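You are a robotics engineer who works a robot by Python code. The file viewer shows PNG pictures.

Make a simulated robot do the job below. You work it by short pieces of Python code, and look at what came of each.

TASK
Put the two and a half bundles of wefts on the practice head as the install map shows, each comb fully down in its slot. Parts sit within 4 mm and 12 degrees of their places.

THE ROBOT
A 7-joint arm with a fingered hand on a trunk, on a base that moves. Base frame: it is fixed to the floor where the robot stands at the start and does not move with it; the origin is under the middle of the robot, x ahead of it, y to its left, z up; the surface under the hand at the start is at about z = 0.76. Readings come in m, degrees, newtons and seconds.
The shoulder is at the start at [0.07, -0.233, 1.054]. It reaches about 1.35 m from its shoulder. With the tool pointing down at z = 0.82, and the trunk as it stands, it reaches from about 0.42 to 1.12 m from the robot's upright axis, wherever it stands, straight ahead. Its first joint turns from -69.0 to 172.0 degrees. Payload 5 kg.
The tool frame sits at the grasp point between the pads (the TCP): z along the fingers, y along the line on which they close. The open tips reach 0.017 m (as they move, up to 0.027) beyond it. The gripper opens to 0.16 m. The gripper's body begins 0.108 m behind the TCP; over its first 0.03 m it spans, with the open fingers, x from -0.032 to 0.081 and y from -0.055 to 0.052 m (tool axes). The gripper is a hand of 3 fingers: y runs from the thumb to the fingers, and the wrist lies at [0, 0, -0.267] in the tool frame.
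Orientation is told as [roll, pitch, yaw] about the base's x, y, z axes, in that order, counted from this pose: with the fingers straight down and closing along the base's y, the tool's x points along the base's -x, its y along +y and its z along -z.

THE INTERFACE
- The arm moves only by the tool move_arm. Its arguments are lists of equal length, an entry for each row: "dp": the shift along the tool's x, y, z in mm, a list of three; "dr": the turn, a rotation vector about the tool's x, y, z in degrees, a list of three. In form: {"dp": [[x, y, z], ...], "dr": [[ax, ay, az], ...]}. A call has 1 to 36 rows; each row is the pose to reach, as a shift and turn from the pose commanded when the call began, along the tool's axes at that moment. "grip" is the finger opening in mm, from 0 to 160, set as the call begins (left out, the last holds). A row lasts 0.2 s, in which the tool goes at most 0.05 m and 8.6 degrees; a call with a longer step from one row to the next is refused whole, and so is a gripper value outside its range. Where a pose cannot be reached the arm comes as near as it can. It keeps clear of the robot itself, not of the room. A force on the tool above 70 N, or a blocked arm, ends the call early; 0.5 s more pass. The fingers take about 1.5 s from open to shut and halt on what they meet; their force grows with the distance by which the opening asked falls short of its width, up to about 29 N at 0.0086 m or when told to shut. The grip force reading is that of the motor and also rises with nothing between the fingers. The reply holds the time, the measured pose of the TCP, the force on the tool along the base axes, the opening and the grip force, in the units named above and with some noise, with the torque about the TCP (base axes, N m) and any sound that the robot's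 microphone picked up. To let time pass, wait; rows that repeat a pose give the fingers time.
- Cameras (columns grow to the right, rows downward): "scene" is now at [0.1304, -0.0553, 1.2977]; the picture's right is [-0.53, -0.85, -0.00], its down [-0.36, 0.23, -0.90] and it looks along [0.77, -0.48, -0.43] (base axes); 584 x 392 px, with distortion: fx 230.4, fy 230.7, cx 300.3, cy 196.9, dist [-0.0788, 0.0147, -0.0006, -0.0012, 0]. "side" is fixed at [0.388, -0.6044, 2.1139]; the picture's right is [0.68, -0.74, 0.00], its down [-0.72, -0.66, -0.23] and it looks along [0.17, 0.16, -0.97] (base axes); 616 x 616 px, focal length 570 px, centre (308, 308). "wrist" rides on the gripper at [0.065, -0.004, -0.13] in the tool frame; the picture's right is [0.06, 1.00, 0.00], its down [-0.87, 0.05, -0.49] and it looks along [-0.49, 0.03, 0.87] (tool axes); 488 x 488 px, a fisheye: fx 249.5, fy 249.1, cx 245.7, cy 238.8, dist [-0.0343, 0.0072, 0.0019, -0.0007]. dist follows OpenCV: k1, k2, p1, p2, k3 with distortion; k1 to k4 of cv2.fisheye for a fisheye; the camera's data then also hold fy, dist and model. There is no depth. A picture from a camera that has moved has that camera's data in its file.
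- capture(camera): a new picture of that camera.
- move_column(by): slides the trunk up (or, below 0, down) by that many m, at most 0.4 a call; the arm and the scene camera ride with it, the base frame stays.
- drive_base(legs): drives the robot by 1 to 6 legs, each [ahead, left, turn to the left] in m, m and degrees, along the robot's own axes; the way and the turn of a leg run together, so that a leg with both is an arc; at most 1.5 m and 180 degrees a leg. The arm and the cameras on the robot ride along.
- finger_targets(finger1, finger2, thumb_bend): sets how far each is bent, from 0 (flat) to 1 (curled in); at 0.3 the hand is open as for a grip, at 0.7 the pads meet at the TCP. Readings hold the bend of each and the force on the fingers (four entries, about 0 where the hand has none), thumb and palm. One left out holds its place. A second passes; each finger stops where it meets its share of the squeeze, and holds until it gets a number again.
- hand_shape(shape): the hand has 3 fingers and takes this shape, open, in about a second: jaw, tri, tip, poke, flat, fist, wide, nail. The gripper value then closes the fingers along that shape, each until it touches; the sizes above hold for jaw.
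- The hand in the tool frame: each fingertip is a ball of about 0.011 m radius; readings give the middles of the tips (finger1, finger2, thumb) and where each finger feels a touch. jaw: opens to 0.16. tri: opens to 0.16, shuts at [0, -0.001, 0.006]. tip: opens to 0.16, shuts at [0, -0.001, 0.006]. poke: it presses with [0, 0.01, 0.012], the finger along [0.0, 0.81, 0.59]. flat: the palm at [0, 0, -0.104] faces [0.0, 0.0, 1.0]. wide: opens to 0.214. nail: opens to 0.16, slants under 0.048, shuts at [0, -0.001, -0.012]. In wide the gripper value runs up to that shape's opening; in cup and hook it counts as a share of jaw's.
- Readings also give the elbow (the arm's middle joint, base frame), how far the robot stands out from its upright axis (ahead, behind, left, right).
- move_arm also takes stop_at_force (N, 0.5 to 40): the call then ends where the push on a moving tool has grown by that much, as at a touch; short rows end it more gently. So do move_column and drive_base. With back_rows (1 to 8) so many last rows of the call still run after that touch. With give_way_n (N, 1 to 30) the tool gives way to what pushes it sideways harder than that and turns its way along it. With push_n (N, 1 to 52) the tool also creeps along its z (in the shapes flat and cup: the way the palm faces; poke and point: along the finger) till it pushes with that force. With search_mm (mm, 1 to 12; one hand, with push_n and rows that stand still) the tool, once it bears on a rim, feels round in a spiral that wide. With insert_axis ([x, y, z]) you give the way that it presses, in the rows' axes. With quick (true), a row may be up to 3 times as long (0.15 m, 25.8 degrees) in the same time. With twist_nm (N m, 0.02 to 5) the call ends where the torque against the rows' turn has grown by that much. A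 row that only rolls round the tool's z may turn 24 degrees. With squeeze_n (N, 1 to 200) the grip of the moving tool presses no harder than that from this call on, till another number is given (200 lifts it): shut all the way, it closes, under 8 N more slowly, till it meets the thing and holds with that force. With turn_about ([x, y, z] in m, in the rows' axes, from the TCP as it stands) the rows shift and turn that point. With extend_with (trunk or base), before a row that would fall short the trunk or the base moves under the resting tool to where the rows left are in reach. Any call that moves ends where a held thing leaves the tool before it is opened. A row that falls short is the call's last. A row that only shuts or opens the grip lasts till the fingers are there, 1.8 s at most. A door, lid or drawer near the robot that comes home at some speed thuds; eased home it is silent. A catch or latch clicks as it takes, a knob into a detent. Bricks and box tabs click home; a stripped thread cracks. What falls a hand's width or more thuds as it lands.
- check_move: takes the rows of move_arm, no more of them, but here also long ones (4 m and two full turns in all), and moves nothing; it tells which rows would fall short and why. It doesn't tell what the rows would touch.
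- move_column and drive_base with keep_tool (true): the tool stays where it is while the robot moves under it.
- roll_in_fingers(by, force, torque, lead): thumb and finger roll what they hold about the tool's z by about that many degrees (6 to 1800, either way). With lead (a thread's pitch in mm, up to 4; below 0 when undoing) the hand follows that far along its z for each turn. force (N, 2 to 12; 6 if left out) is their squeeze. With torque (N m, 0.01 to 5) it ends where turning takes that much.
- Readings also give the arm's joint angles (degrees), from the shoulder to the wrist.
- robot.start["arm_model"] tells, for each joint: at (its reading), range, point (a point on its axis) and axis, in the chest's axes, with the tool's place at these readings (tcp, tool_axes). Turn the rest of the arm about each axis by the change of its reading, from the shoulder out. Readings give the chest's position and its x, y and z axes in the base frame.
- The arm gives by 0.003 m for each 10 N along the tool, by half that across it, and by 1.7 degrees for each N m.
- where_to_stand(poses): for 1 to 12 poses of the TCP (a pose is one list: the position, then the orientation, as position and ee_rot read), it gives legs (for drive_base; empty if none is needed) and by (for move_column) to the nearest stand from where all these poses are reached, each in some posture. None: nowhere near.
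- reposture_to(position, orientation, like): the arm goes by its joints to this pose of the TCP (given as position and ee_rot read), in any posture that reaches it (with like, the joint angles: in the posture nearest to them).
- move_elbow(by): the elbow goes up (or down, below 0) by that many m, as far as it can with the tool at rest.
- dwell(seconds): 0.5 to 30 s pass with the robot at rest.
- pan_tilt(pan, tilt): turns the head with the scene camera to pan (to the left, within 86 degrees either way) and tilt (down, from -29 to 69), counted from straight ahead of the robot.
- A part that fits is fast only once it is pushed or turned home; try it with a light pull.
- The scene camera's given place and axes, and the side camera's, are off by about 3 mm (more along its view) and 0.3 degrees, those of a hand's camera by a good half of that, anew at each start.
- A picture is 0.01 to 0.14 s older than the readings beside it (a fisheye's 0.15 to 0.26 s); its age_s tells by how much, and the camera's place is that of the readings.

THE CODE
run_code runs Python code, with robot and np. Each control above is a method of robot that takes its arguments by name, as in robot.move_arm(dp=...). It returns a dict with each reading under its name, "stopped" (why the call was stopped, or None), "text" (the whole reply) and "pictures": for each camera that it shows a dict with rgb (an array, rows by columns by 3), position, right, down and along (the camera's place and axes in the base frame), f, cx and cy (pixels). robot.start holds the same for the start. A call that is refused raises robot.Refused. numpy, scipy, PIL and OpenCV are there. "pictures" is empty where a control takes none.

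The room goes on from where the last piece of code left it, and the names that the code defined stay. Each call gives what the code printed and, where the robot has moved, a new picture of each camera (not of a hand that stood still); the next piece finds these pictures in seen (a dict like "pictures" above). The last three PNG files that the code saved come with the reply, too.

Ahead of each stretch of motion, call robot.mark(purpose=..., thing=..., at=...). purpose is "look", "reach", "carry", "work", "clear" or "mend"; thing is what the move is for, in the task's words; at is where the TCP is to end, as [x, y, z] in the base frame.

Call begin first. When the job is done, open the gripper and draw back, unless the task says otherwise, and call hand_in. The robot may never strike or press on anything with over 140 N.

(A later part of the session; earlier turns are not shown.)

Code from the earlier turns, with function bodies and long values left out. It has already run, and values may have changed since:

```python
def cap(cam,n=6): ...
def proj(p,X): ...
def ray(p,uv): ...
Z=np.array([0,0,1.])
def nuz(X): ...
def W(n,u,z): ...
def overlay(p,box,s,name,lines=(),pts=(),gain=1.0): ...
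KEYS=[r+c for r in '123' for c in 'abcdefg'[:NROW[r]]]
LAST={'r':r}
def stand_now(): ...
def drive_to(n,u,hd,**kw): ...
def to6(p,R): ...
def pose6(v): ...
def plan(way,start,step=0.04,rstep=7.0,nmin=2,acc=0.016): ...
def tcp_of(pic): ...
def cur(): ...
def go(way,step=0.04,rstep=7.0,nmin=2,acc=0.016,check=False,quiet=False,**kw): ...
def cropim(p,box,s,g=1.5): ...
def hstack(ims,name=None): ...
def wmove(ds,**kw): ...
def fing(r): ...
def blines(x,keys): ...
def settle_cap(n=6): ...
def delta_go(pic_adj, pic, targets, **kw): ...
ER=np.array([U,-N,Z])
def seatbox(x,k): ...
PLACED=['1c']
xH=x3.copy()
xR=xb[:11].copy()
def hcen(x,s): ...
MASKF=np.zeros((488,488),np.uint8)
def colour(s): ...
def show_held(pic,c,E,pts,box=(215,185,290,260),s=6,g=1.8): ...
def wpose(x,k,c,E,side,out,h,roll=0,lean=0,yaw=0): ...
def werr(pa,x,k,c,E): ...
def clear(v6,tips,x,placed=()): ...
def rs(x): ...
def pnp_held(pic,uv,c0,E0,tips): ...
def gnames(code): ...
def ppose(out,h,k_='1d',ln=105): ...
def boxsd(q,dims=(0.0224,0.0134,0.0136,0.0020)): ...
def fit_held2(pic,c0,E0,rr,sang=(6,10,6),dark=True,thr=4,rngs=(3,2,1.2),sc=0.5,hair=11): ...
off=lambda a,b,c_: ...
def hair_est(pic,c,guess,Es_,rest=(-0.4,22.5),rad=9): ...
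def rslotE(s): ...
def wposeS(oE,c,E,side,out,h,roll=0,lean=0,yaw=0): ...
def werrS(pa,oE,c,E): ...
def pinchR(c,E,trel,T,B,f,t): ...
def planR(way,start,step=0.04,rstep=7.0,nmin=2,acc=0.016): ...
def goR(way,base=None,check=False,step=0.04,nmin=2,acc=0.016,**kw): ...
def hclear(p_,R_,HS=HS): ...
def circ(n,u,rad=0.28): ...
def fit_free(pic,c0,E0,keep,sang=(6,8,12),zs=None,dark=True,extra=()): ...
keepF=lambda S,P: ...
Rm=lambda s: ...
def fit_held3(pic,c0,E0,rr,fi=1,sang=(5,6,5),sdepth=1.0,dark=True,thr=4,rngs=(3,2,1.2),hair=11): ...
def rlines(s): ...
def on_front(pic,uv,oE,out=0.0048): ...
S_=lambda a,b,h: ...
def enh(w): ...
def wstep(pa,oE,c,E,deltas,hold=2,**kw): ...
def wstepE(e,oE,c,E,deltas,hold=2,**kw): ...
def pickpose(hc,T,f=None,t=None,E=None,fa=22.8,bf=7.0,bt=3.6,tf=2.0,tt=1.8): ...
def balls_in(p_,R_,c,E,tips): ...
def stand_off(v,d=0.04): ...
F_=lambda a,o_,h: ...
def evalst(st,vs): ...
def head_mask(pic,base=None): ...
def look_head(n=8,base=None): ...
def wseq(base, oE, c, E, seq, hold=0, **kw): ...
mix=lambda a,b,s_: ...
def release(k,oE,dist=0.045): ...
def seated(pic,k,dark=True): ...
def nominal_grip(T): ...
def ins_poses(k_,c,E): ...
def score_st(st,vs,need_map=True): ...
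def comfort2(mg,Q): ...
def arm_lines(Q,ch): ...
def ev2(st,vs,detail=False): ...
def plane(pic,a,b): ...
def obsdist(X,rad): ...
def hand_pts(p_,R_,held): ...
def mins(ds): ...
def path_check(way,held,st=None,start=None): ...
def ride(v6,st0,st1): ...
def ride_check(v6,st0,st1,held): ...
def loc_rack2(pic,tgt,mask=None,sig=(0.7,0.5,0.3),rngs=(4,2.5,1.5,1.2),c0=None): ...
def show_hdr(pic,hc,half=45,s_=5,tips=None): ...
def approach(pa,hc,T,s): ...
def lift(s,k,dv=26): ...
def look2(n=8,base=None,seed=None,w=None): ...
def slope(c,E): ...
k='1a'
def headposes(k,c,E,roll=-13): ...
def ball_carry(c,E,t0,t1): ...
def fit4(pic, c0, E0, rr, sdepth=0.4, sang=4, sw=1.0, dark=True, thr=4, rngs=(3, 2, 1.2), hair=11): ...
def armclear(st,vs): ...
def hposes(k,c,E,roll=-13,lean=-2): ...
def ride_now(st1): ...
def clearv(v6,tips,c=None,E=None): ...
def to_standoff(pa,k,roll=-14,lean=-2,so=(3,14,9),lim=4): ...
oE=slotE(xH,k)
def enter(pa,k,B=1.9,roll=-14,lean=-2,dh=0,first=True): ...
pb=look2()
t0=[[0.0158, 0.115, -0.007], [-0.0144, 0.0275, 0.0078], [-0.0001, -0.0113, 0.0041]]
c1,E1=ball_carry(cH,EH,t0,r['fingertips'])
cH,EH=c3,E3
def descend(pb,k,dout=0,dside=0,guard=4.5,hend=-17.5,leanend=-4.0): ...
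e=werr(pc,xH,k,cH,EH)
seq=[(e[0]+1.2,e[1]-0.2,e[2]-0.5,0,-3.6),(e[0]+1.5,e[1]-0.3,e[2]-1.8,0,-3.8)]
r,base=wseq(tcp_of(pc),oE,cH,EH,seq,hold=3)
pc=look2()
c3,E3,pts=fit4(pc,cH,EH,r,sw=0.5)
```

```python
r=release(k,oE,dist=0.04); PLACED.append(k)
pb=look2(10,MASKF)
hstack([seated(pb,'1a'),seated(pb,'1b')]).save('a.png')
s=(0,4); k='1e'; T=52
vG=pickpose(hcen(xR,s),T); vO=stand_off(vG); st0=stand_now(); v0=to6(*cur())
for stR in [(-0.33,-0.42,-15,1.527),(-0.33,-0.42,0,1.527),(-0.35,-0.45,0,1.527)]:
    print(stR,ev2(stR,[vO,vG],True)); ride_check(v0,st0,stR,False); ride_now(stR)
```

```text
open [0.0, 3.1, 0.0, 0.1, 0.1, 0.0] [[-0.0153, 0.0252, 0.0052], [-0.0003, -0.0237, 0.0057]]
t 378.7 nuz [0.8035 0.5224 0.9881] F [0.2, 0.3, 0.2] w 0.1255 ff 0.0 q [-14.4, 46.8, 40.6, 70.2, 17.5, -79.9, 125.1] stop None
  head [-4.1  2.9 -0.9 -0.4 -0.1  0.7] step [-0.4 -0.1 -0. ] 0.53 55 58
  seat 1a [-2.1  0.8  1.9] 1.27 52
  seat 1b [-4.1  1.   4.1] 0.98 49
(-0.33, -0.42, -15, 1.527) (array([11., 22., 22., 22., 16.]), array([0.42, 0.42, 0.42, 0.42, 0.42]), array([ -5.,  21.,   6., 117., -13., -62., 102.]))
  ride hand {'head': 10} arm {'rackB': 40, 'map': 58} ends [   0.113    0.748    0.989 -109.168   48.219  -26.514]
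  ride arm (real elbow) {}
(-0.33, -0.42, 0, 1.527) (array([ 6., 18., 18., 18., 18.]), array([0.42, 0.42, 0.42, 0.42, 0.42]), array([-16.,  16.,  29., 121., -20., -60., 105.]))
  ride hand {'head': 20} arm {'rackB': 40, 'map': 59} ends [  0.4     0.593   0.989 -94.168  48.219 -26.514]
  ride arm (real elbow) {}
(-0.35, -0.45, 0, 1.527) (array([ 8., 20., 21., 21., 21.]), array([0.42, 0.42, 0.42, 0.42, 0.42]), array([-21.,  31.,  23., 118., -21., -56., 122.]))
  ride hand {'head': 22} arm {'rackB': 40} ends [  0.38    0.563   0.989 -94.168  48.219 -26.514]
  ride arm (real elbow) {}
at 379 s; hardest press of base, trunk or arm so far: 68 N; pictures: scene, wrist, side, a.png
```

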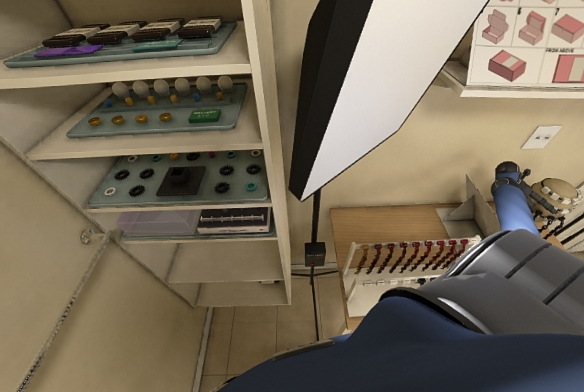

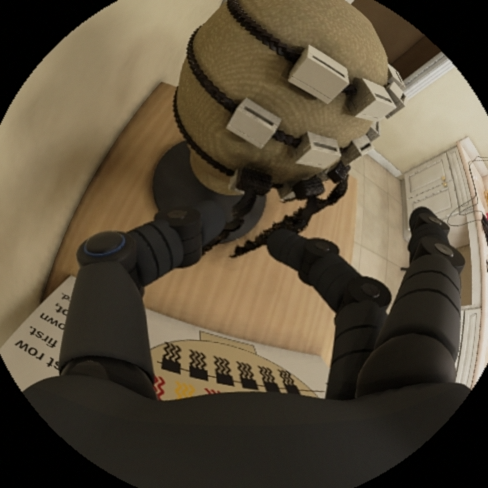

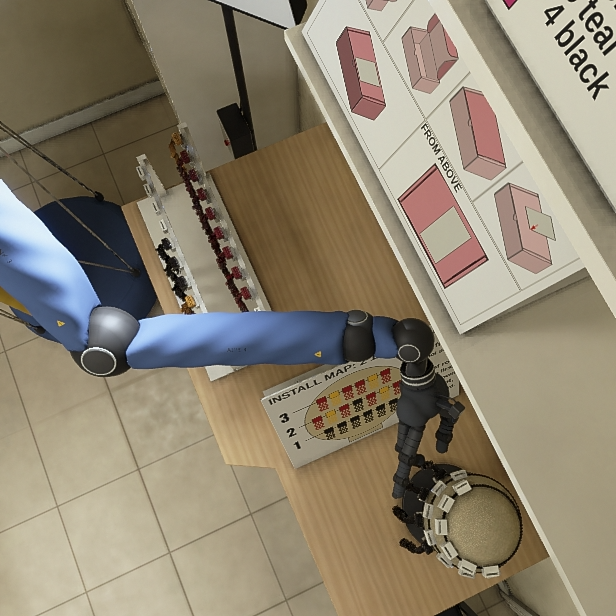

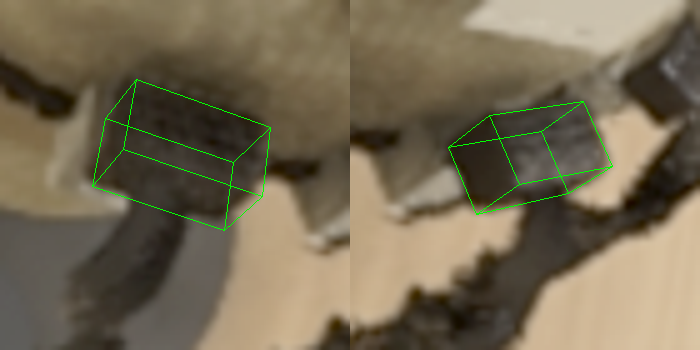

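```python
def minobs(way,held,st,start):
    P_=plan(way,start); D=[obsdist(*hand_pts(*pose6(v),held)) for v in P_]; return {k_:[round(d[k_]*1e3) for d in D] for k_ in D[0] if min(d[k_] for d in D)<0.04}
stR=(-0.35,-0.45,0,1.527); v1=ride(v0,st0,stR)
way=[[0.375,0.40,1.02,-68,49,-25],[0.385,0.17,1.04,-35,51,-23],[0.405,-0.02,1.03,-11,51.5,-22],vO]
print(minobs(way,False,stR,v1)); path_check(way,False,stR,v1)
robot.mark(purpose='reach',thing='black weft on the rack',at=[float(x) for x in W(*vG[:3])])
r=drive_to(*stR[:3])
r=go(way,check=True,step=0.045)
w=settle_cap(); pa,hc=loc_rack2(w,s); print(nuz(hc).round(4),r['fingertips'])
print(balls_in(*tcp_of(pa),hc,ER,r['fingertips'][1:]))
show_hdr(pa,hc,tips=r['fingertips']).save('a.png')
```

```text
{'rackF': [212, 206, 199, 191, 171, 140, 108, 84, 71, 71, 61, 58, 57, 56, 53, 49, 43, 29, 13, 3, 0]}
  hand {'rackF': 0} arm [{}, {}, {}] margin [ 8. 19. 18. -6. -5.] best 19.0
t 381.8 nuz [0.3697 0.5738 0.9904] F [-0.7, 0.3, 0.7] w 0.1255 ff 0.1 q [-14.5, 46.8, 40.7, 70.3, 17.5, -79.9, 125.1] stop None
stand [-0.352 -0.448 -0.3    1.529]
t 386.5 nuz [ 0.4455 -0.0958  1.0075] F [-0.9, 0.5, 0.9] w 0.1256 ff 0.1 q [-8.8, 3.3, 41.8, 123.9, -34.3, -62.9, 97.7] stop None
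   rows 19 err [ 0.7 -1.5 -0.7 -0.2 -0.1 -0.1]
  rack [-0.4  1.3  3.6  0.3  0.4  0.3  0.2  0.4  0.6] 0.74 10
[ 0.484  -0.09    0.9836] [[0.0158, 0.115, -0.007], [-0.0144, 0.0236, 0.0056], [-0.0003, -0.0237, 0.0057]]
[array([17.8, 44.1, 21.7]), array([-31.4,  42.2,  17.9])]
at 387 s; hardest press of base, trunk or arm so far: 68 N; pictures: scene, wrist, side, a.png
```

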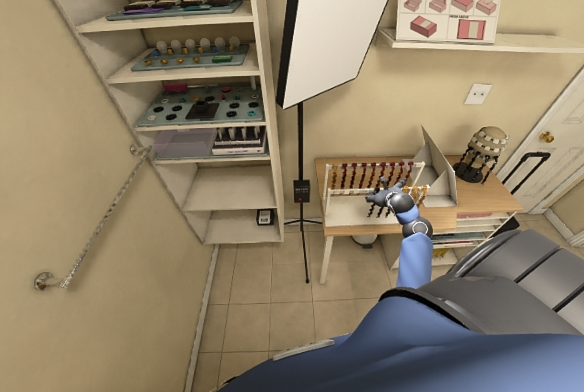

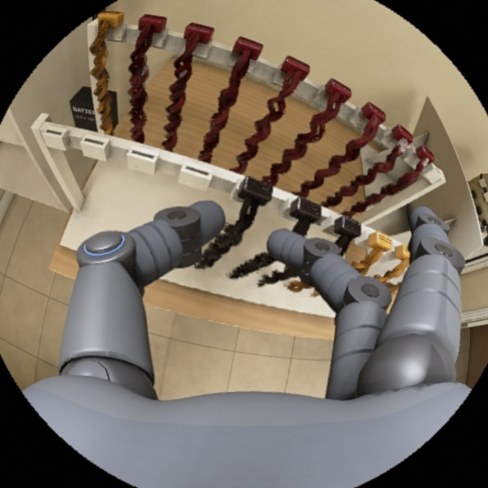

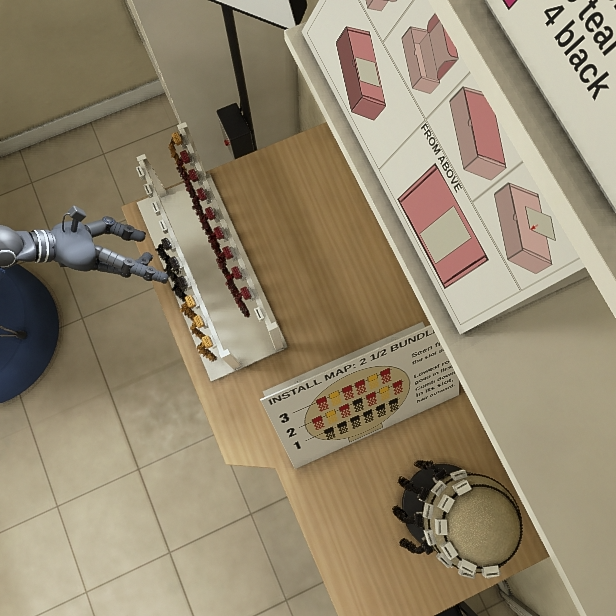

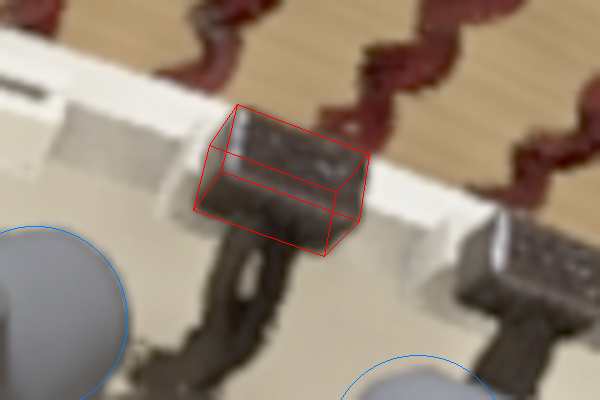

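```python
def approach2(pa,hc,T,s,fa=23.2,up=0.8):
    tips=LAST['r']['fingertips']; vG=pickpose(hc+Z*up*1e-3,T,f=tips[1],bf=6.4,bt=3.5,tf=1.5,tt=1.8,fa=fa)
    r=delta_go(pa,None,[stand_off(vG,0.015),vG],step=0.014,acc=0.012); print('  ff',r['finger forces'])
    w=settle_cap(8); pb,hc2=loc_rack2(w,s,c0=hc,sig=(0.5,0.4,0.2)); B=balls_in(*tcp_of(pb),hc2,ER,r['fingertips'][1:]); print('  balls',B)
    show_hdr(pb,hc2,tips=r['fingertips']).save('a.png')
    return pb,hc2,B
pb,hc2,Bl=approach2(pa,hc,T,s)
```

```text
t 388.0 nuz [ 0.4799 -0.0898  0.9875] F [-4.6, 5.0, 0.8] w 0.1256 ff 3.2 q [-6.7, 4.7, 40.6, 118.8, -30.4, -60.4, 94.6] stop None
  ff [0.1, 6.1, 0.0, 0.1, 0.0, 0.0]
  rack [-0.2  1.4  1.8  0.1  0.5 -0.1 -0.7  0.   0.5] 0.71 8
  balls [array([22.1,  8.6,  2. ]), array([-25.8,   5.5,  -0.1])]
at 389 s; hardest press of base, trunk or arm so far: 68 N; pictures: scene, wrist, side, a.png
```

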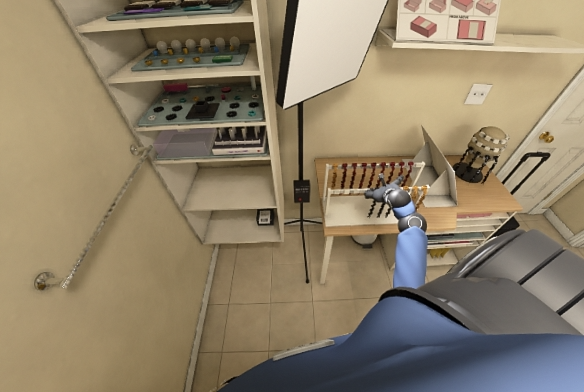

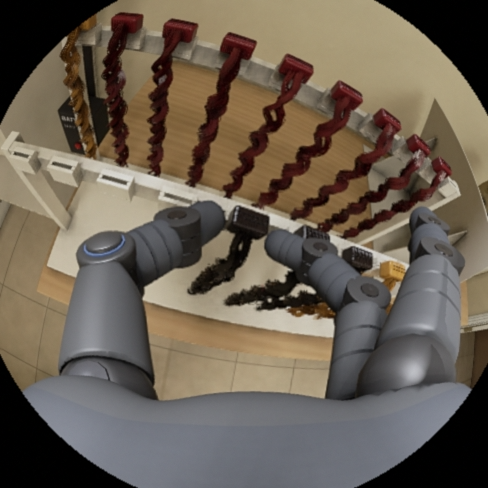

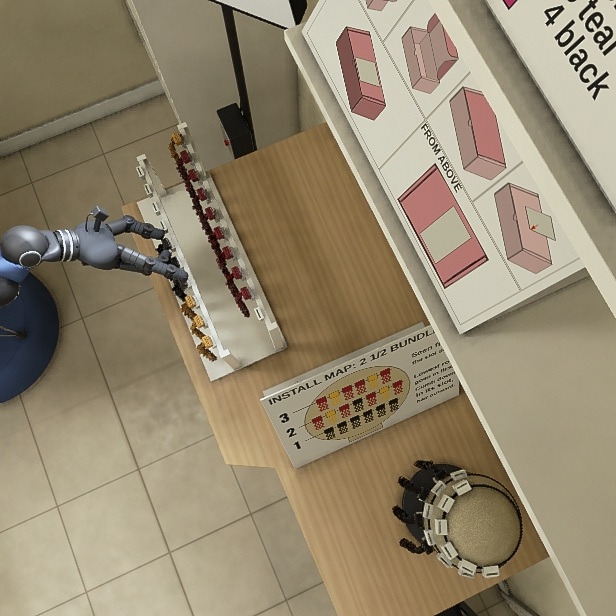

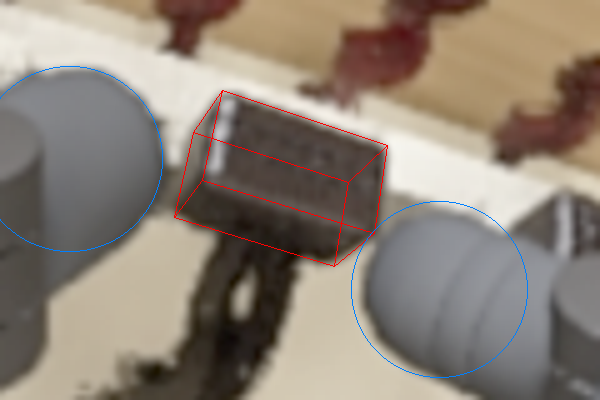

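```python
r=wmove([S_(-0.7,0,1.4),S_(-1.0,-1.0,2.2)]); print(r['finger forces'],r['fingertips'])
w=settle_cap(8); pb,hc2=loc_rack2(w,s,c0=hc,sig=(0.5,0.4,0.2)); print(balls_in(*tcp_of(pb),hc2,ER,r['fingertips'][1:]))
show_hdr(pb,hc2,tips=LAST['r']['fingertips']).save('a.png')
```

```text
t 389.5 nuz [ 0.4822 -0.0922  0.9904] F [-4.9, 6.4, 0.2] w 0.1256 ff 4.2 q [-6.6, 4.7, 40.4, 118.9, -30.0, -60.7, 94.5] stop None
[0.1, 8.0, 0.0, 0.0, 0.1, 0.1] [[0.0158, 0.115, -0.007], [-0.0151, 0.0222, 0.0057], [-0.0003, -0.0237, 0.0057]]
  rack [-0.2  1.7  0.9  0.2  0.5 -0.2 -0.8  0.   0.3] 0.7 9
[array([21.7,  7.4,  3.1]), array([-26.4,   4.6,   1. ])]
at 390 s; hardest press of base, trunk or arm so far: 68 N; pictures: scene, wrist, side, a.png
```

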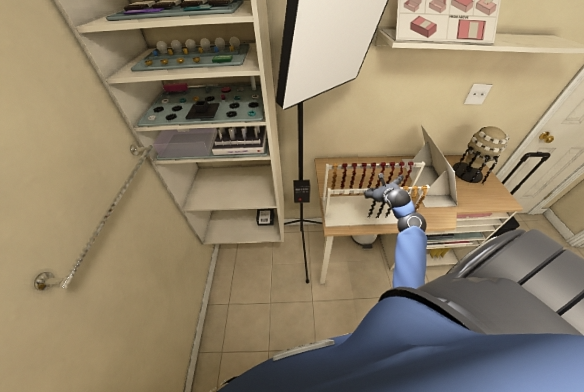

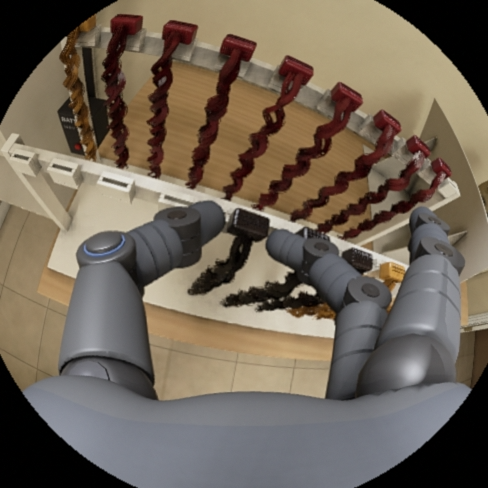

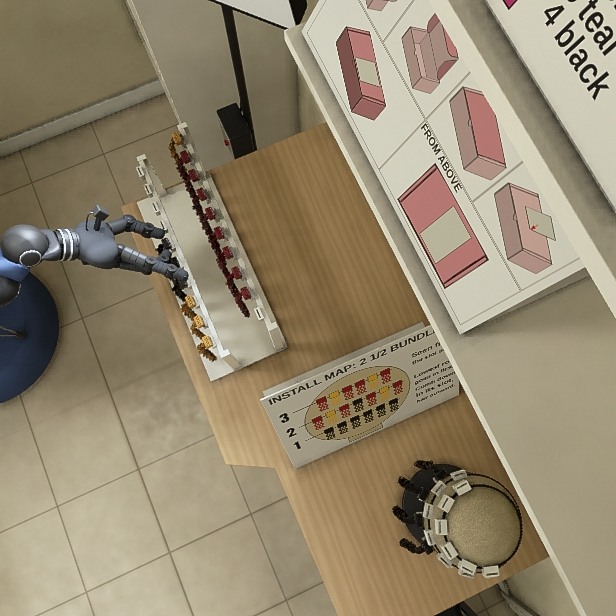

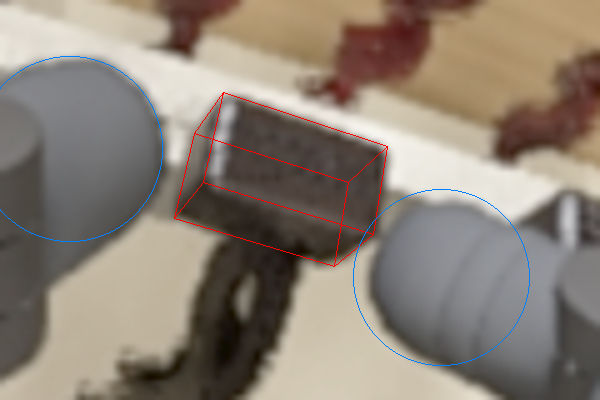

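```python
r=wmove([S_(-1.5,0,0),S_(-2.8,0,0)]); print(r['finger forces'],r['fingertips'])
w=settle_cap(8); pb,hc2=loc_rack2(w,s,c0=hc,sig=(0.5,0.4,0.2)); print(balls_in(*tcp_of(pb),hc2,ER,r['fingertips'][1:]))
show_hdr(pb,hc2,tips=LAST['r']['fingertips']).save('a.png')
```

```text
t 391.0 nuz [ 0.4833 -0.0943  0.9901] F [-2.5, 3.0, 1.1] w 0.1256 ff 2.4 q [-6.6, 4.6, 40.1, 118.9, -29.5, -60.8, 94.1] stop None
[0.0, 4.3, 0.0, 0.1, 0.0, 0.0] [[0.0158, 0.115, -0.007], [-0.0159, 0.0248, 0.0061], [-0.0003, -0.0237, 0.0057]]
  rack [-0.7  2.7  2.   0.1  0.3  0.  -1.9  0.1  0.1] 0.74 9
[array([22.8,  6.2,  3.6]), array([-28.1,   3.7,   1.6])]
at 392 s; hardest press of base, trunk or arm so far: 68 N; pictures: scene, wrist, side, a.png
```

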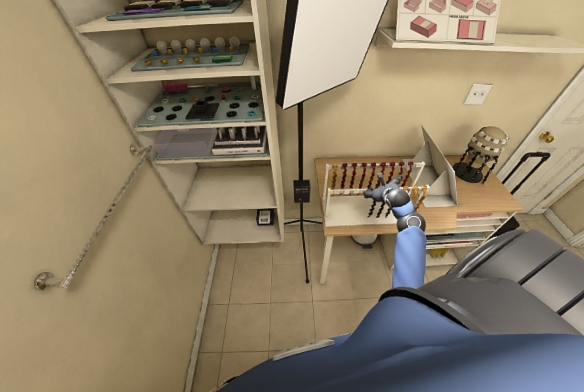

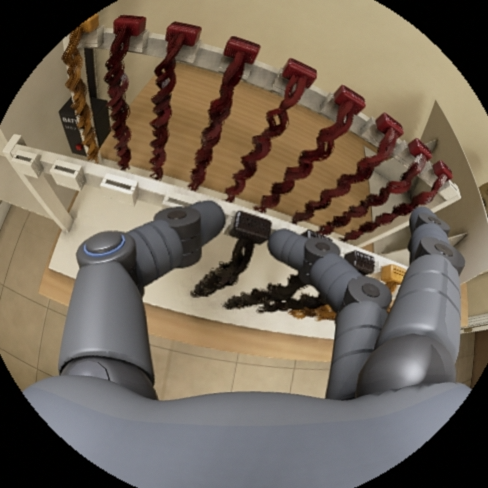

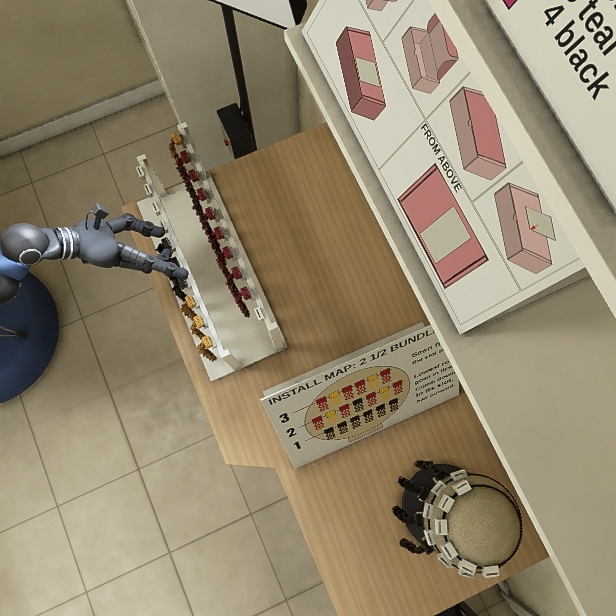

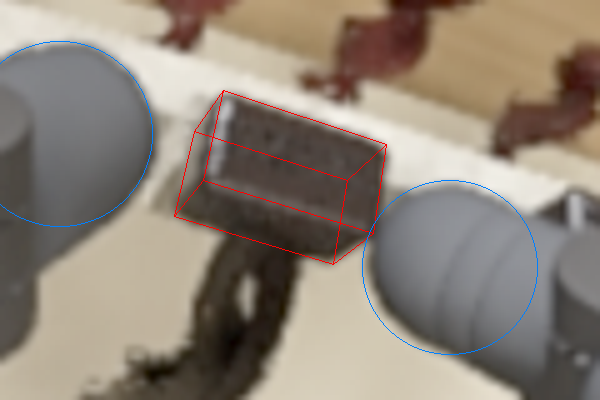

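```python
def close_lift(pb,hc2,s,k,tb=0.688):
    global cH,EH
    r=robot.finger_targets(finger2=0.72,thumb_bend=tb); LAST['r']=r; fing(r); print('  ',r['wrist_force'],r['bend'])
    w=settle_cap(8); pc,hc3=loc_rack2(w,s,c0=hc2,sig=(1,0.6,0.3)); print('  balls',balls_in(*tcp_of(pc),hc3,ER,r['fingertips'][1:]))
    p_,R_=tcp_of(pc); cH=R_.T@(hc3-p_); EH=ER@R_; print('  cH',cH.round(4))
    im=show_hdr(pc,hc3,tips=r['fingertips'])
    if min(r['finger forces'][1],r['finger forces'][4])<3.8: im.save('a.png'); print('NOT LIFTED'); return
    r=lift(s,k); w=settle_cap(10)
    c,E,pts=fit4(w,cH,EH,r,sw=0.5,dark=colour(s)!='Y',rngs=(5,3,2,1.2)); c,E,pts=fit4(w,c,E,r,sw=0.5,dark=colour(s)!='Y')
    hstack([im,show_held(w,c,E,pts)]).save('a.png'); return c,E,w
res=close_lift(pb,hc2,s,k)
```

```text
{'finger forces': [0.1, 11.2, 0.0, 0.0, 6.3, 0.0], 'fingertips': [[0.0158, 0.115, -0.007], [-0.0146, 0.024, 0.0068], [0.0005, -0.0152, 0.0051]]}
   [-1.0, 3.4, -0.2] [0.1, 0.63, 0.69]
  rack [-0.8  2.3  2.2  0.1  0.3  0.   1.  -0.4  0.4] 0.7 9
  balls [array([20.4,  4.9,  3.8]), array([-21.5,   2.6,   4.8])]
  cH [-0.0049  0.0045  0.0079]
t 394.6 nuz [ 0.4652 -0.0931  1.0196] F [-0.8, 0.4, 0.3] w 0.1162 ff 4.4 q [-5.9, 4.2, 43.2, 122.6, -38.6, -63.3, 100.6] stop None
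    {'finger forces': [0.1, 4.5, 0.0, 0.0, 4.5, 0.0], 'fingertips': [[0.0158, 0.115, -0.007], [-0.0149, 0.0245, 0.009], [0.0006, -0.014, 0.0063]]}
  held [-0.0044  0.0048  0.0084] d [ 0.1 -0.8  0.1] [-0.4 -0.1] sd 0.86 38 balls [array([21. ,  4.2,  2.2]), array([-20.5,   2.1,   4.4])]
  held [-0.0045  0.0048  0.0087] d [ 0.1 -0.1 -0.2] [-0.1 -0.1] sd 0.84 38 balls [array([20.9,  4.4,  2.5]), array([-20.6,   2.1,   4.6])]
at 395 s; hardest press of base, trunk or arm so far: 68 N; pictures: scene, wrist, side, a.png
```

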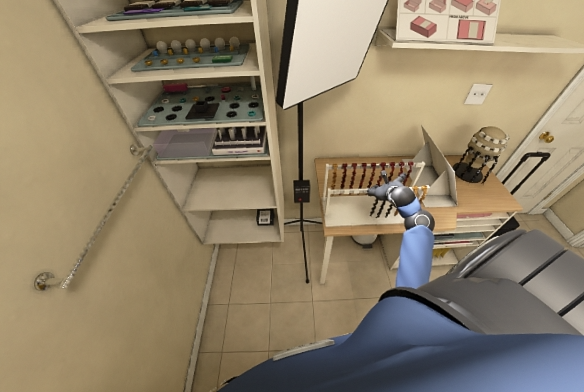

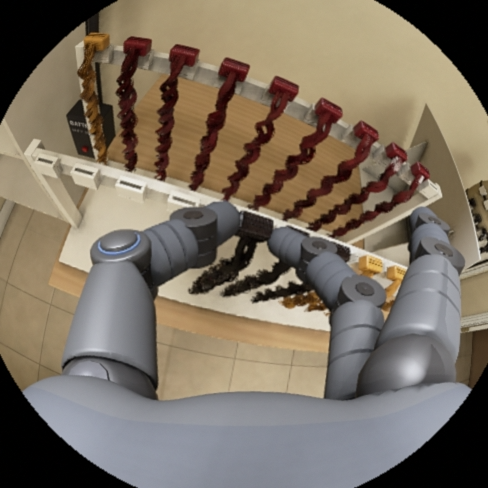

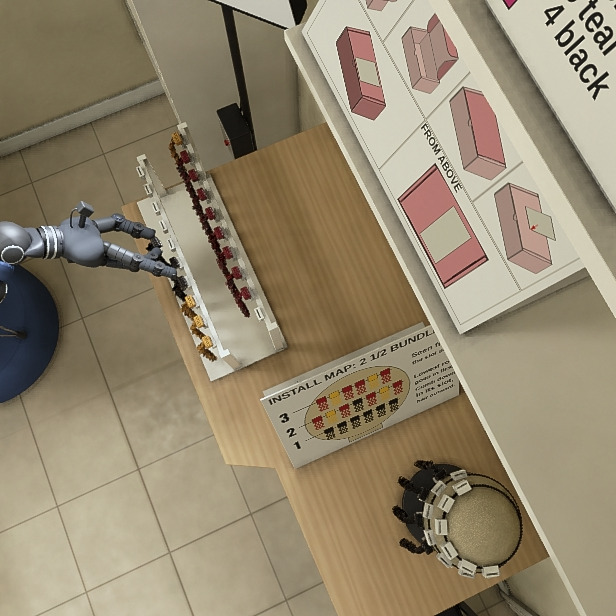

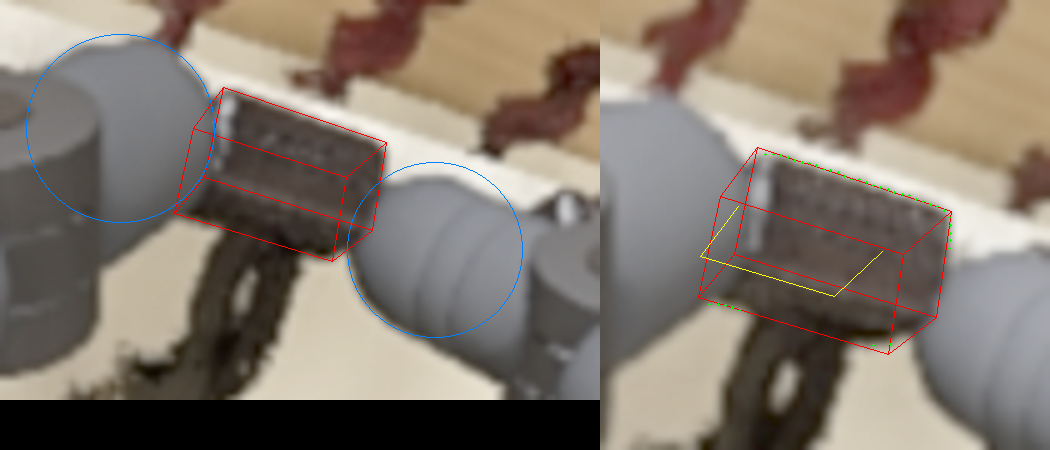

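```python
r=robot.finger_targets(finger2=0.72); LAST['r']=r; fing(r); print(r['bend'])
w=settle_cap(10); cH,EH,pts=fit4(w,res[0],res[1],r,sw=0.5); show_held(w,cH,EH,pts).save('a.png')
tips=r['fingertips']
for roll in (-13,13):
    hp=hposes(k,cH,EH,roll); print(roll,np.round(hp[1],3),[clearv(v,tips,cH,EH) for v in hp],clear(hp[1],tips,xH,PLACED),clear(hp[2],tips,xH,PLACED))
    for st1 in [(-0.33,0.5,0),(-0.33,0.5,-15),(-0.33,0.4,0),(-0.33,0.3,0),(-0.25,0.4,0),(-0.25,0.3,0),(-0.25,0.5,0)]:
        print('  ',st1,armclear(st1+(1.528,),hp))
```

```text
{'finger forces': [0.1, 4.1, 0.0, 0.1, 4.1, 0.1], 'fingertips': [[0.0158, 0.115, -0.007], [-0.015, 0.02, 0.0076], [0.0, -0.019, 0.0058]]}
[0.1, 0.65, 0.68]
  held [-0.0053  0.0034  0.0083] d [-1.2  1.  -0.8] [3.2 0.1] sd 0.75 36 balls [array([17.9,  4.2,  3.3]), array([-23.9,   3.6,   3.3])]
-13 [  0.725   0.713   0.99   23.303  51.113 -39.872] [(np.float64(17.2), '2:2f'), (np.float64(2.2), '2:2f'), (np.float64(2.9), 'W:head')]  11.3 3f   |   2.2 2f   |   4.2 h1d   14.9 2g   |   3.3 1e   |   5.2 head
   (-0.33, 0.5, 0)  18 head160 |  25 head160 |  34 head160 |  42 head160
   (-0.33, 0.5, -15)  24 head160 |  29 head160 |  36 head160 |  42 head160
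   (-0.33, 0.4, 0)  13 head160 |  21 head160 |  30 head160 |  42 head160
   (-0.33, 0.3, 0)  10 head160 |  18 head160 |  27 head160 |  39 head160
   (-0.25, 0.4, 0)   6 head160 |  17 head160 |  28 head160 |  41 head160
   (-0.25, 0.3, 0)   3 head160 |  13 head160 |  25 head160 |  38 head160
   (-0.25, 0.5, 0)  12 head160 |  21 head160 |  32 head160 |  41 head160
13 [ 0.733  0.724  0.992 44.946 49.337 -5.917] [(np.float64(17.5), 'T:2e'), (np.float64(3.5), 'W:head'), (np.float64(2.9), 'W:head')]  29.9 2g   |   6.2 head |   3.6 2e    14.9 2g   |   3.3 1e   |   5.2 head
   (-0.33, 0.5, 0)   6 head160 |  16 head160 |  27 head160 |  33 head160
   (-0.33, 0.5, -15)  12 head160 |  19 head160 |  29 head160 |  33 head160
   (-0.33, 0.4, 0)   2 head160 |  12 head160 |  23 head160 |  36 head160
   (-0.33, 0.3, 0)   0 head160 |   9 head160 |  19 head160 |  32 head160
   (-0.25, 0.4, 0)  -3 head160 |   8 head160 |  21 head160 |  36 head160
   (-0.25, 0.3, 0)  -6 head160 |   5 head160 |  17 head160 |  32 head160
   (-0.25, 0.5, 0)   0 head160 |  12 head160 |  25 head160 |  31 head160
at 396 s; hardest press of base, trunk or arm so far: 68 N; pictures: scene, wrist, side, a.png
```

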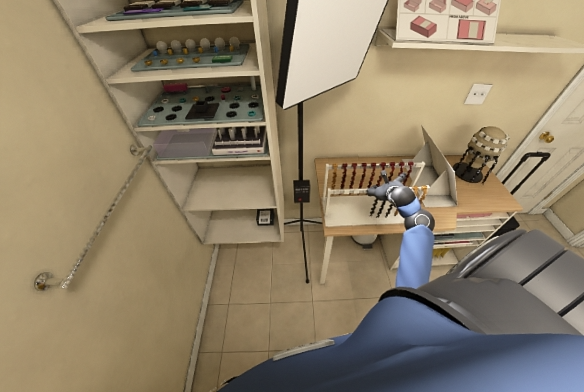

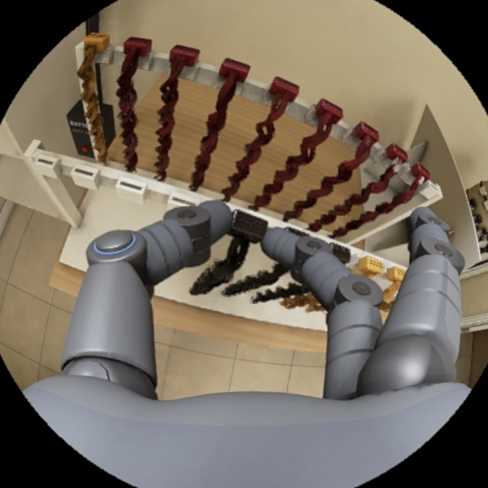

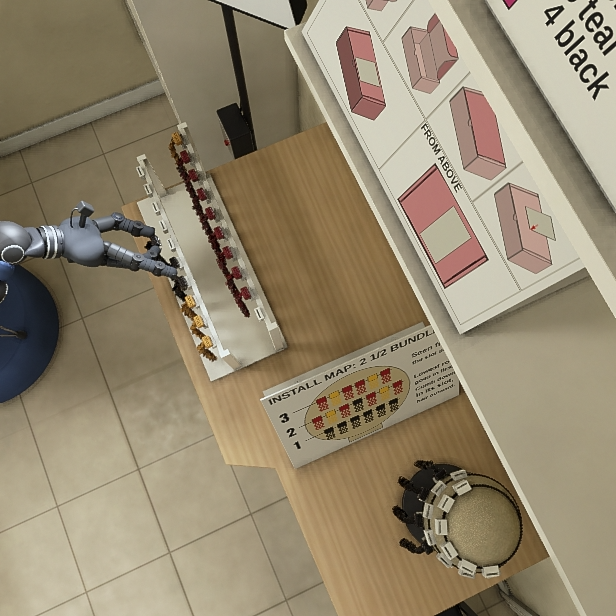

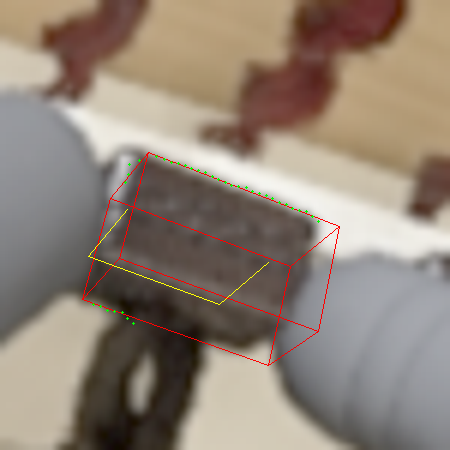

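```python
c1=res[0]+[0,-0.0045,-0.0005]
cH,EH,pts=fit4(w,c1,res[1],r,sw=0.5,rngs=(4,3,2,1.2)); cH,EH,pts=fit4(w,cH,EH,r,sw=0.5); show_held(w,cH,EH,pts).save('a.png')
for roll,lean in [(-13,-2),(-10,-2),(-12,1),(13,-2),(11,1)]:
    hp=hposes(k,cH,EH,roll,lean); print(roll,lean,np.round(hp[1],3),clear(hp[1],tips,xH,PLACED),'||',clear(wpose(xH,k,cH,EH,2.5*np.sign(-roll),2,5,roll,lean),tips,xH,PLACED),'||',clear(hp[2],tips,xH,PLACED))
st0=stand_now(); st1=(-0.33,0.45,0,1.528)
v1=np.array([0.62,0.68,1.03,18,51,-36]); 
vC=np.array([0.41,-0.08,1.04,5,51,-28]); print(ride(vC,st0,st1).round(3)); ride_check(vC,st0,st1,True); path_check([vC],True)
path_check([v1,hposes(k,cH,EH)[0]],True,st1,ride(vC,st0,st1))
```

```text
held [-0.0044  0.0009  0.0082] d [ 0.6 -0.2  0.3] [ 2.7 -0. ] sd 0.71 44 balls [array([20.4,  4.5,  3.2]), array([-21.4,   3.6,   3.4])]
  held [-0.0044  0.0009  0.0082] d [-0.  0.  0.] [ 0. -0.] sd 0.7 43 balls [array([20.5,  4.4,  3.2]), array([-21.4,   3.6,   3.3])]
-13 -2 [  0.727   0.715   0.99   23.094  51.354 -39.615]  14.2 3f   |   2.5 2f   |   6.3 h1d  ||  16.3 3f   |   1.0 2f   |   5.7 head ||  17.7 2g   |   4.5 1e   |   4.6 head
-10 -2 [  0.727   0.716   0.991  25.404  50.649 -35.864]  18.7 3f   |   3.5 2f   |   6.1 head ||  20.8 3f   |   1.7 2f   |   5.4 head ||  17.7 2g   |   4.5 1e   |   4.6 head
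-12 1 [  0.726   0.717   0.99   24.706  54.    -37.488]  18.7 3f   |   4.5 2f   |   7.3 h1d  ||  20.7 3f   |   2.7 2f   |   6.8 head ||  17.7 2g   |   4.5 1e   |   4.6 head
13 -2 [ 0.735  0.726  0.991 44.591 49.445 -5.76 ]  32.9 2g   |   7.0 head |   3.7 2e   ||  30.8 2g   |   6.3 head |   0.4 2e   ||  17.7 2g   |   4.5 1e   |   4.6 head
11 1 [ 0.733  0.726  0.991 42.427 52.215 -8.704]  33.0 2g   |   8.0 head |   5.4 2e   ||  31.5 2g   |   7.3 head |   2.3 2e   ||  17.7 2g   |   4.5 1e   |   4.6 head
[  0.433   0.816   1.04    5.2    51.    -28.   ]
  ride hand {'rackF': 36} arm {} ends [  0.433   0.816   1.04    5.2    51.    -28.   ]
  hand {'rackF': -1} arm [{}, {}, {}] margin [ 8. 19. 18. 18. 17.] best 19.0
  hand {'head': 1} arm [{}, {}, {}] margin [ 9. 19. 18. 18. 18.] best 19.0
at 396 s; hardest press of base, trunk or arm so far: 68 N; pictures: a.png
```

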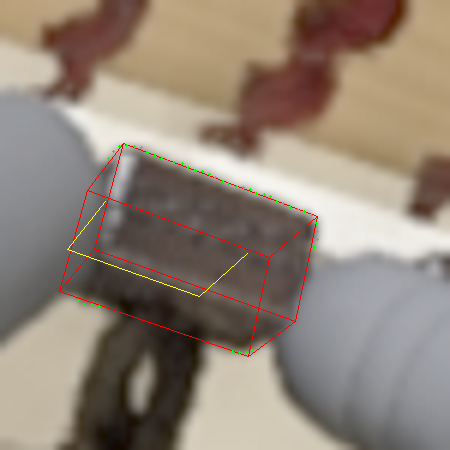

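```python
st1=(-0.35,0.42,0,1.528); vC=np.array([0.415,-0.10,1.04,3,52,-27])
ride_check(vC,st0,st1,True)
r=go([vC]); 
r=drive_to(*st1[:3]); fing(r)
pa=look2(seed=np.zeros(6)); print(werr(pa,xH,k,cH,EH))
overlay(pa,(100,0,345,200),2.5,None,blines(xH,KEYS),gain=1.2).save('a.png')
```

```text
ride hand {'rackF': 37} arm {} ends [  0.418   0.766   1.04    3.2    52.    -27.   ]
t 397.2 nuz [ 0.4144 -0.0996  1.0392] F [-0.1, -0.3, 0.6] w 0.1211 ff 3.7 q [-10.1, 8.2, 48.4, 127.3, -62.4, -56.0, 114.1] stop None
   rows 5 err [-1.   1.1 -2.6  0.1  0.4  0. ]
t 402.7 nuz [0.4079 0.7565 1.038 ] F [1.4, -0.3, 0.0] w 0.1212 ff 3.9 q [-10.1, 8.3, 48.3, 127.3, -62.7, -56.0, 114.4] stop None
stand [-0.356  0.407 -0.4    1.529]
    {'finger forces': [0.1, 4.2, 0.1, 0.0, 4.2, 0.1], 'fingertips': [[0.0158, 0.115, -0.007], [-0.015, 0.02, 0.0076], [0.0, -0.019, 0.0058]]}
  head [-2.3 -1.2 -0.  -0.2  0.1  0.3] step [-2.3 -1.2 -0. ] 0.52 86 91
[-162.6  283.1   47.6   -3.7   -0.   -27.6]
at 404 s; hardest press of base, trunk or arm so far: 68 N; pictures: scene, wrist, side, a.png
```

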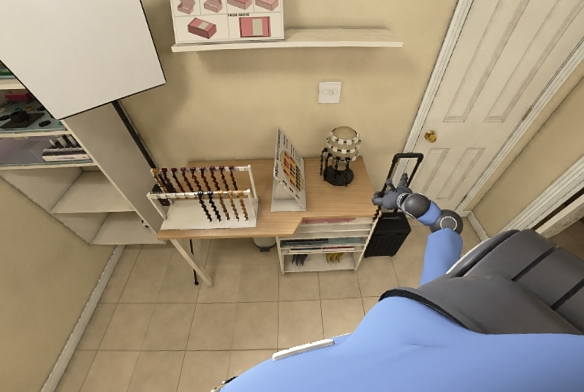

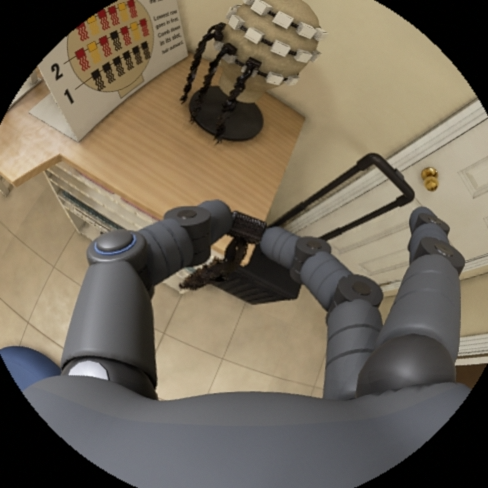

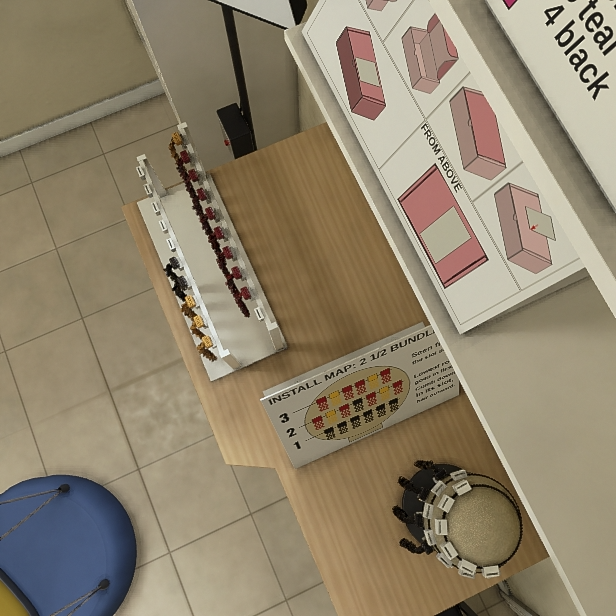

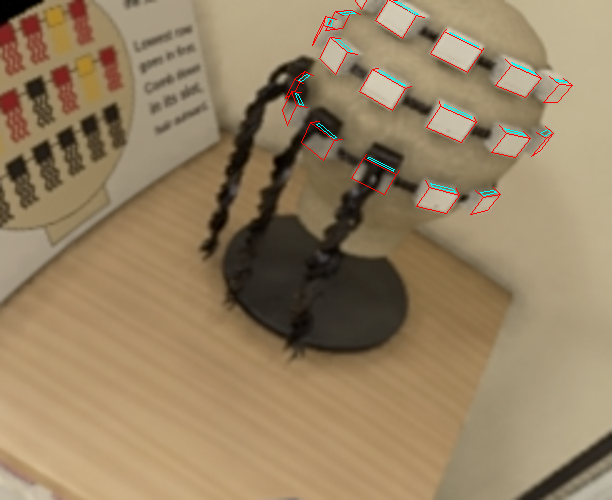

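```python
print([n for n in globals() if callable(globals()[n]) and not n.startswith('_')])
sc=cap('scene',4)
hstack([cropim(sc,(350,130,440,270),4,1.2),cropim(pa,(230,140,440,310),3,1.2)]).save('a.png')
```

```text
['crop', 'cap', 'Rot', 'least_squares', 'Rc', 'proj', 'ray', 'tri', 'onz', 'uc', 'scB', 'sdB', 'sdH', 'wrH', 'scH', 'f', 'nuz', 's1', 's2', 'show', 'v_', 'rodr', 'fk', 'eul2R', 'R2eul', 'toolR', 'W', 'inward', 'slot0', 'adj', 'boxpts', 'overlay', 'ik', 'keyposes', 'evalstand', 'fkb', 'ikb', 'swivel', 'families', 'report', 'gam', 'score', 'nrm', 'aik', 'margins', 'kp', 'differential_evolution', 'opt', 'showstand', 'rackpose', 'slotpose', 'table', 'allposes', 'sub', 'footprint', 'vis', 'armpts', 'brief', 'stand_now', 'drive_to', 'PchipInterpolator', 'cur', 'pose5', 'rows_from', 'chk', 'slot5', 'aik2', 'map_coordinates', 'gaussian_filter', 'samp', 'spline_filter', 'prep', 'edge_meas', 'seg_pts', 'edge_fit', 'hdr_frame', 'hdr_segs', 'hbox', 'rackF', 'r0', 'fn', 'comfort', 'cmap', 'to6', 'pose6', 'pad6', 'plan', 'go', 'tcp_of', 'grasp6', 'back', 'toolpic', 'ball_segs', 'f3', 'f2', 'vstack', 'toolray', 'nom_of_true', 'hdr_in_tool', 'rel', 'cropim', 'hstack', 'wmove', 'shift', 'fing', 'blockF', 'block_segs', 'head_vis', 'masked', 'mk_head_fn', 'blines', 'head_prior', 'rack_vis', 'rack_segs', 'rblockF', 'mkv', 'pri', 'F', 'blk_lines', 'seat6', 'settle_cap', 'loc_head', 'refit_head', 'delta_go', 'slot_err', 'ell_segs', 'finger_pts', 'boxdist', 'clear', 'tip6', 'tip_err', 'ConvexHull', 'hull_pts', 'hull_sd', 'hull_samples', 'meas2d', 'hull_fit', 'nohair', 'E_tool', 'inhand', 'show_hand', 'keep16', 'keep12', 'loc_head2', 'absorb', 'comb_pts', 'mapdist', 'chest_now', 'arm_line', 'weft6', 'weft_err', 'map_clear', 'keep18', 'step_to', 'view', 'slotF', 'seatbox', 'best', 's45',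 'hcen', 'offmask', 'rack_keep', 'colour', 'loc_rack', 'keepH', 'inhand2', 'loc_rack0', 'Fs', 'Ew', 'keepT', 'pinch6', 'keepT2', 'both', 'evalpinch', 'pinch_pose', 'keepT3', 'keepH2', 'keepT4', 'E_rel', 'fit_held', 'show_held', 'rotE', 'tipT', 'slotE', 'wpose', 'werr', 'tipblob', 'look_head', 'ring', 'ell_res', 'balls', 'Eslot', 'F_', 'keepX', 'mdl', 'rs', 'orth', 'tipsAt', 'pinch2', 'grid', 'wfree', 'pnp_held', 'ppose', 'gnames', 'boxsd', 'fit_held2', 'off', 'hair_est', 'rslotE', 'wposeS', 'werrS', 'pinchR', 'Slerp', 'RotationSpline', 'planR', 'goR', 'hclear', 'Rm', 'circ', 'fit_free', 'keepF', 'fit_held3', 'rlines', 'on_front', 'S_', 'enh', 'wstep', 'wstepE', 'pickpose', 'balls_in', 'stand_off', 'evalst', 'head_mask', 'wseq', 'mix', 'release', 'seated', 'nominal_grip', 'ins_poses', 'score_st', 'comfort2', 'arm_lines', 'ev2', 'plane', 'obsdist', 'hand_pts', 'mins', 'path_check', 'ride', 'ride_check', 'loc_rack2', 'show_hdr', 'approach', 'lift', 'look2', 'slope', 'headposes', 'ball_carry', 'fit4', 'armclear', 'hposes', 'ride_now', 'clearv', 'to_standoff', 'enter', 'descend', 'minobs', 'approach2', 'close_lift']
at 404 s; hardest press of base, trunk or arm so far: 68 N; pictures: a.png
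```

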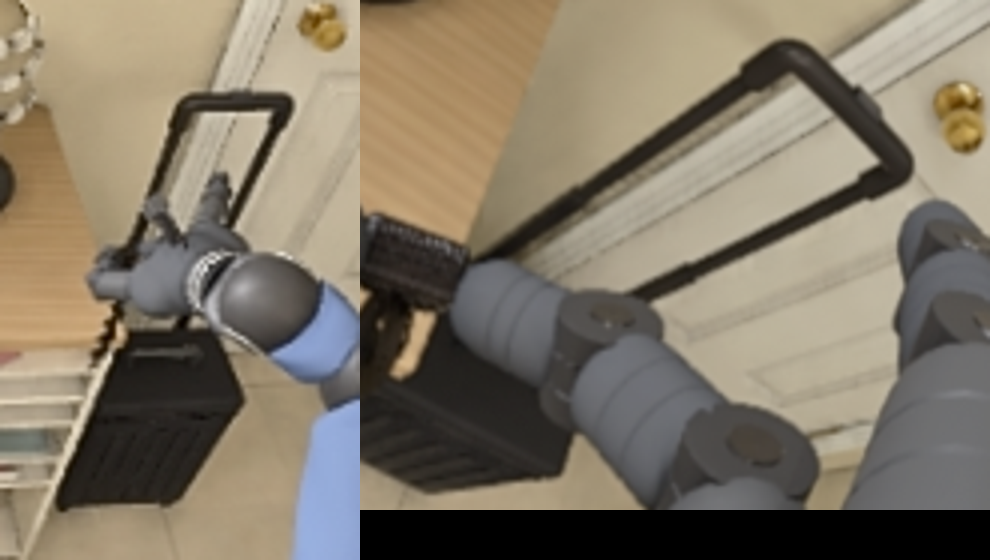

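```python
def tri2(obs):
    A=np.zeros((3,3)); b=np.zeros(3)
    for pic,uv in obs:
        d=ray(pic,uv) if False else None
    return None
from scipy.optimize import least_squares as lsq
def trip(obs,x0):
    f=lsq(lambda X:np.concatenate([proj(p_,X)[0]-np.array(uv) for p_,uv in obs]),x0); return nuz(f.x).round(3),f.fun.round(1)
S2=lambda x,y:(350+x/4,130+y/4); W2=lambda x,y:(230+(x-360)/3,140+y/3)
print('handle L',trip([(sc,S2(185,102)),(pa,W2(788,52))],W(0.8,0.95,0.95)))
print('handle R',trip([(sc,S2(285,102)),(pa,W2(902,165))],W(0.8,1.1,0.95)))
print('knob',trip([(sc,S2(328,34)),(pa,W2(963,135))],W(0.9,1.3,0.95)))
print('table corner',trip([(sc,S2(48,107)),(pa,(100+511/2.5,294/2.5))],W(0.97,0.85,0.76)))
```

```text
handle L (array([0.838, 1.007, 0.895]), array([ 0.2,  0.1, -0.1, -0.1]))
handle R (array([0.813, 1.146, 0.912]), array([ 0.1,  0.1, -0. , -0.1]))
knob (array([0.972, 1.286, 0.918]), array([ 0.6,  0.6, -0.1, -0.4]))
table corner (array([0.975, 0.846, 0.776]), array([-0.6,  0.6,  0.4, -0.1]))
at 404 s; hardest press of base, trunk or arm so far: 68 N; pictures: none, as the robot has not moved
```

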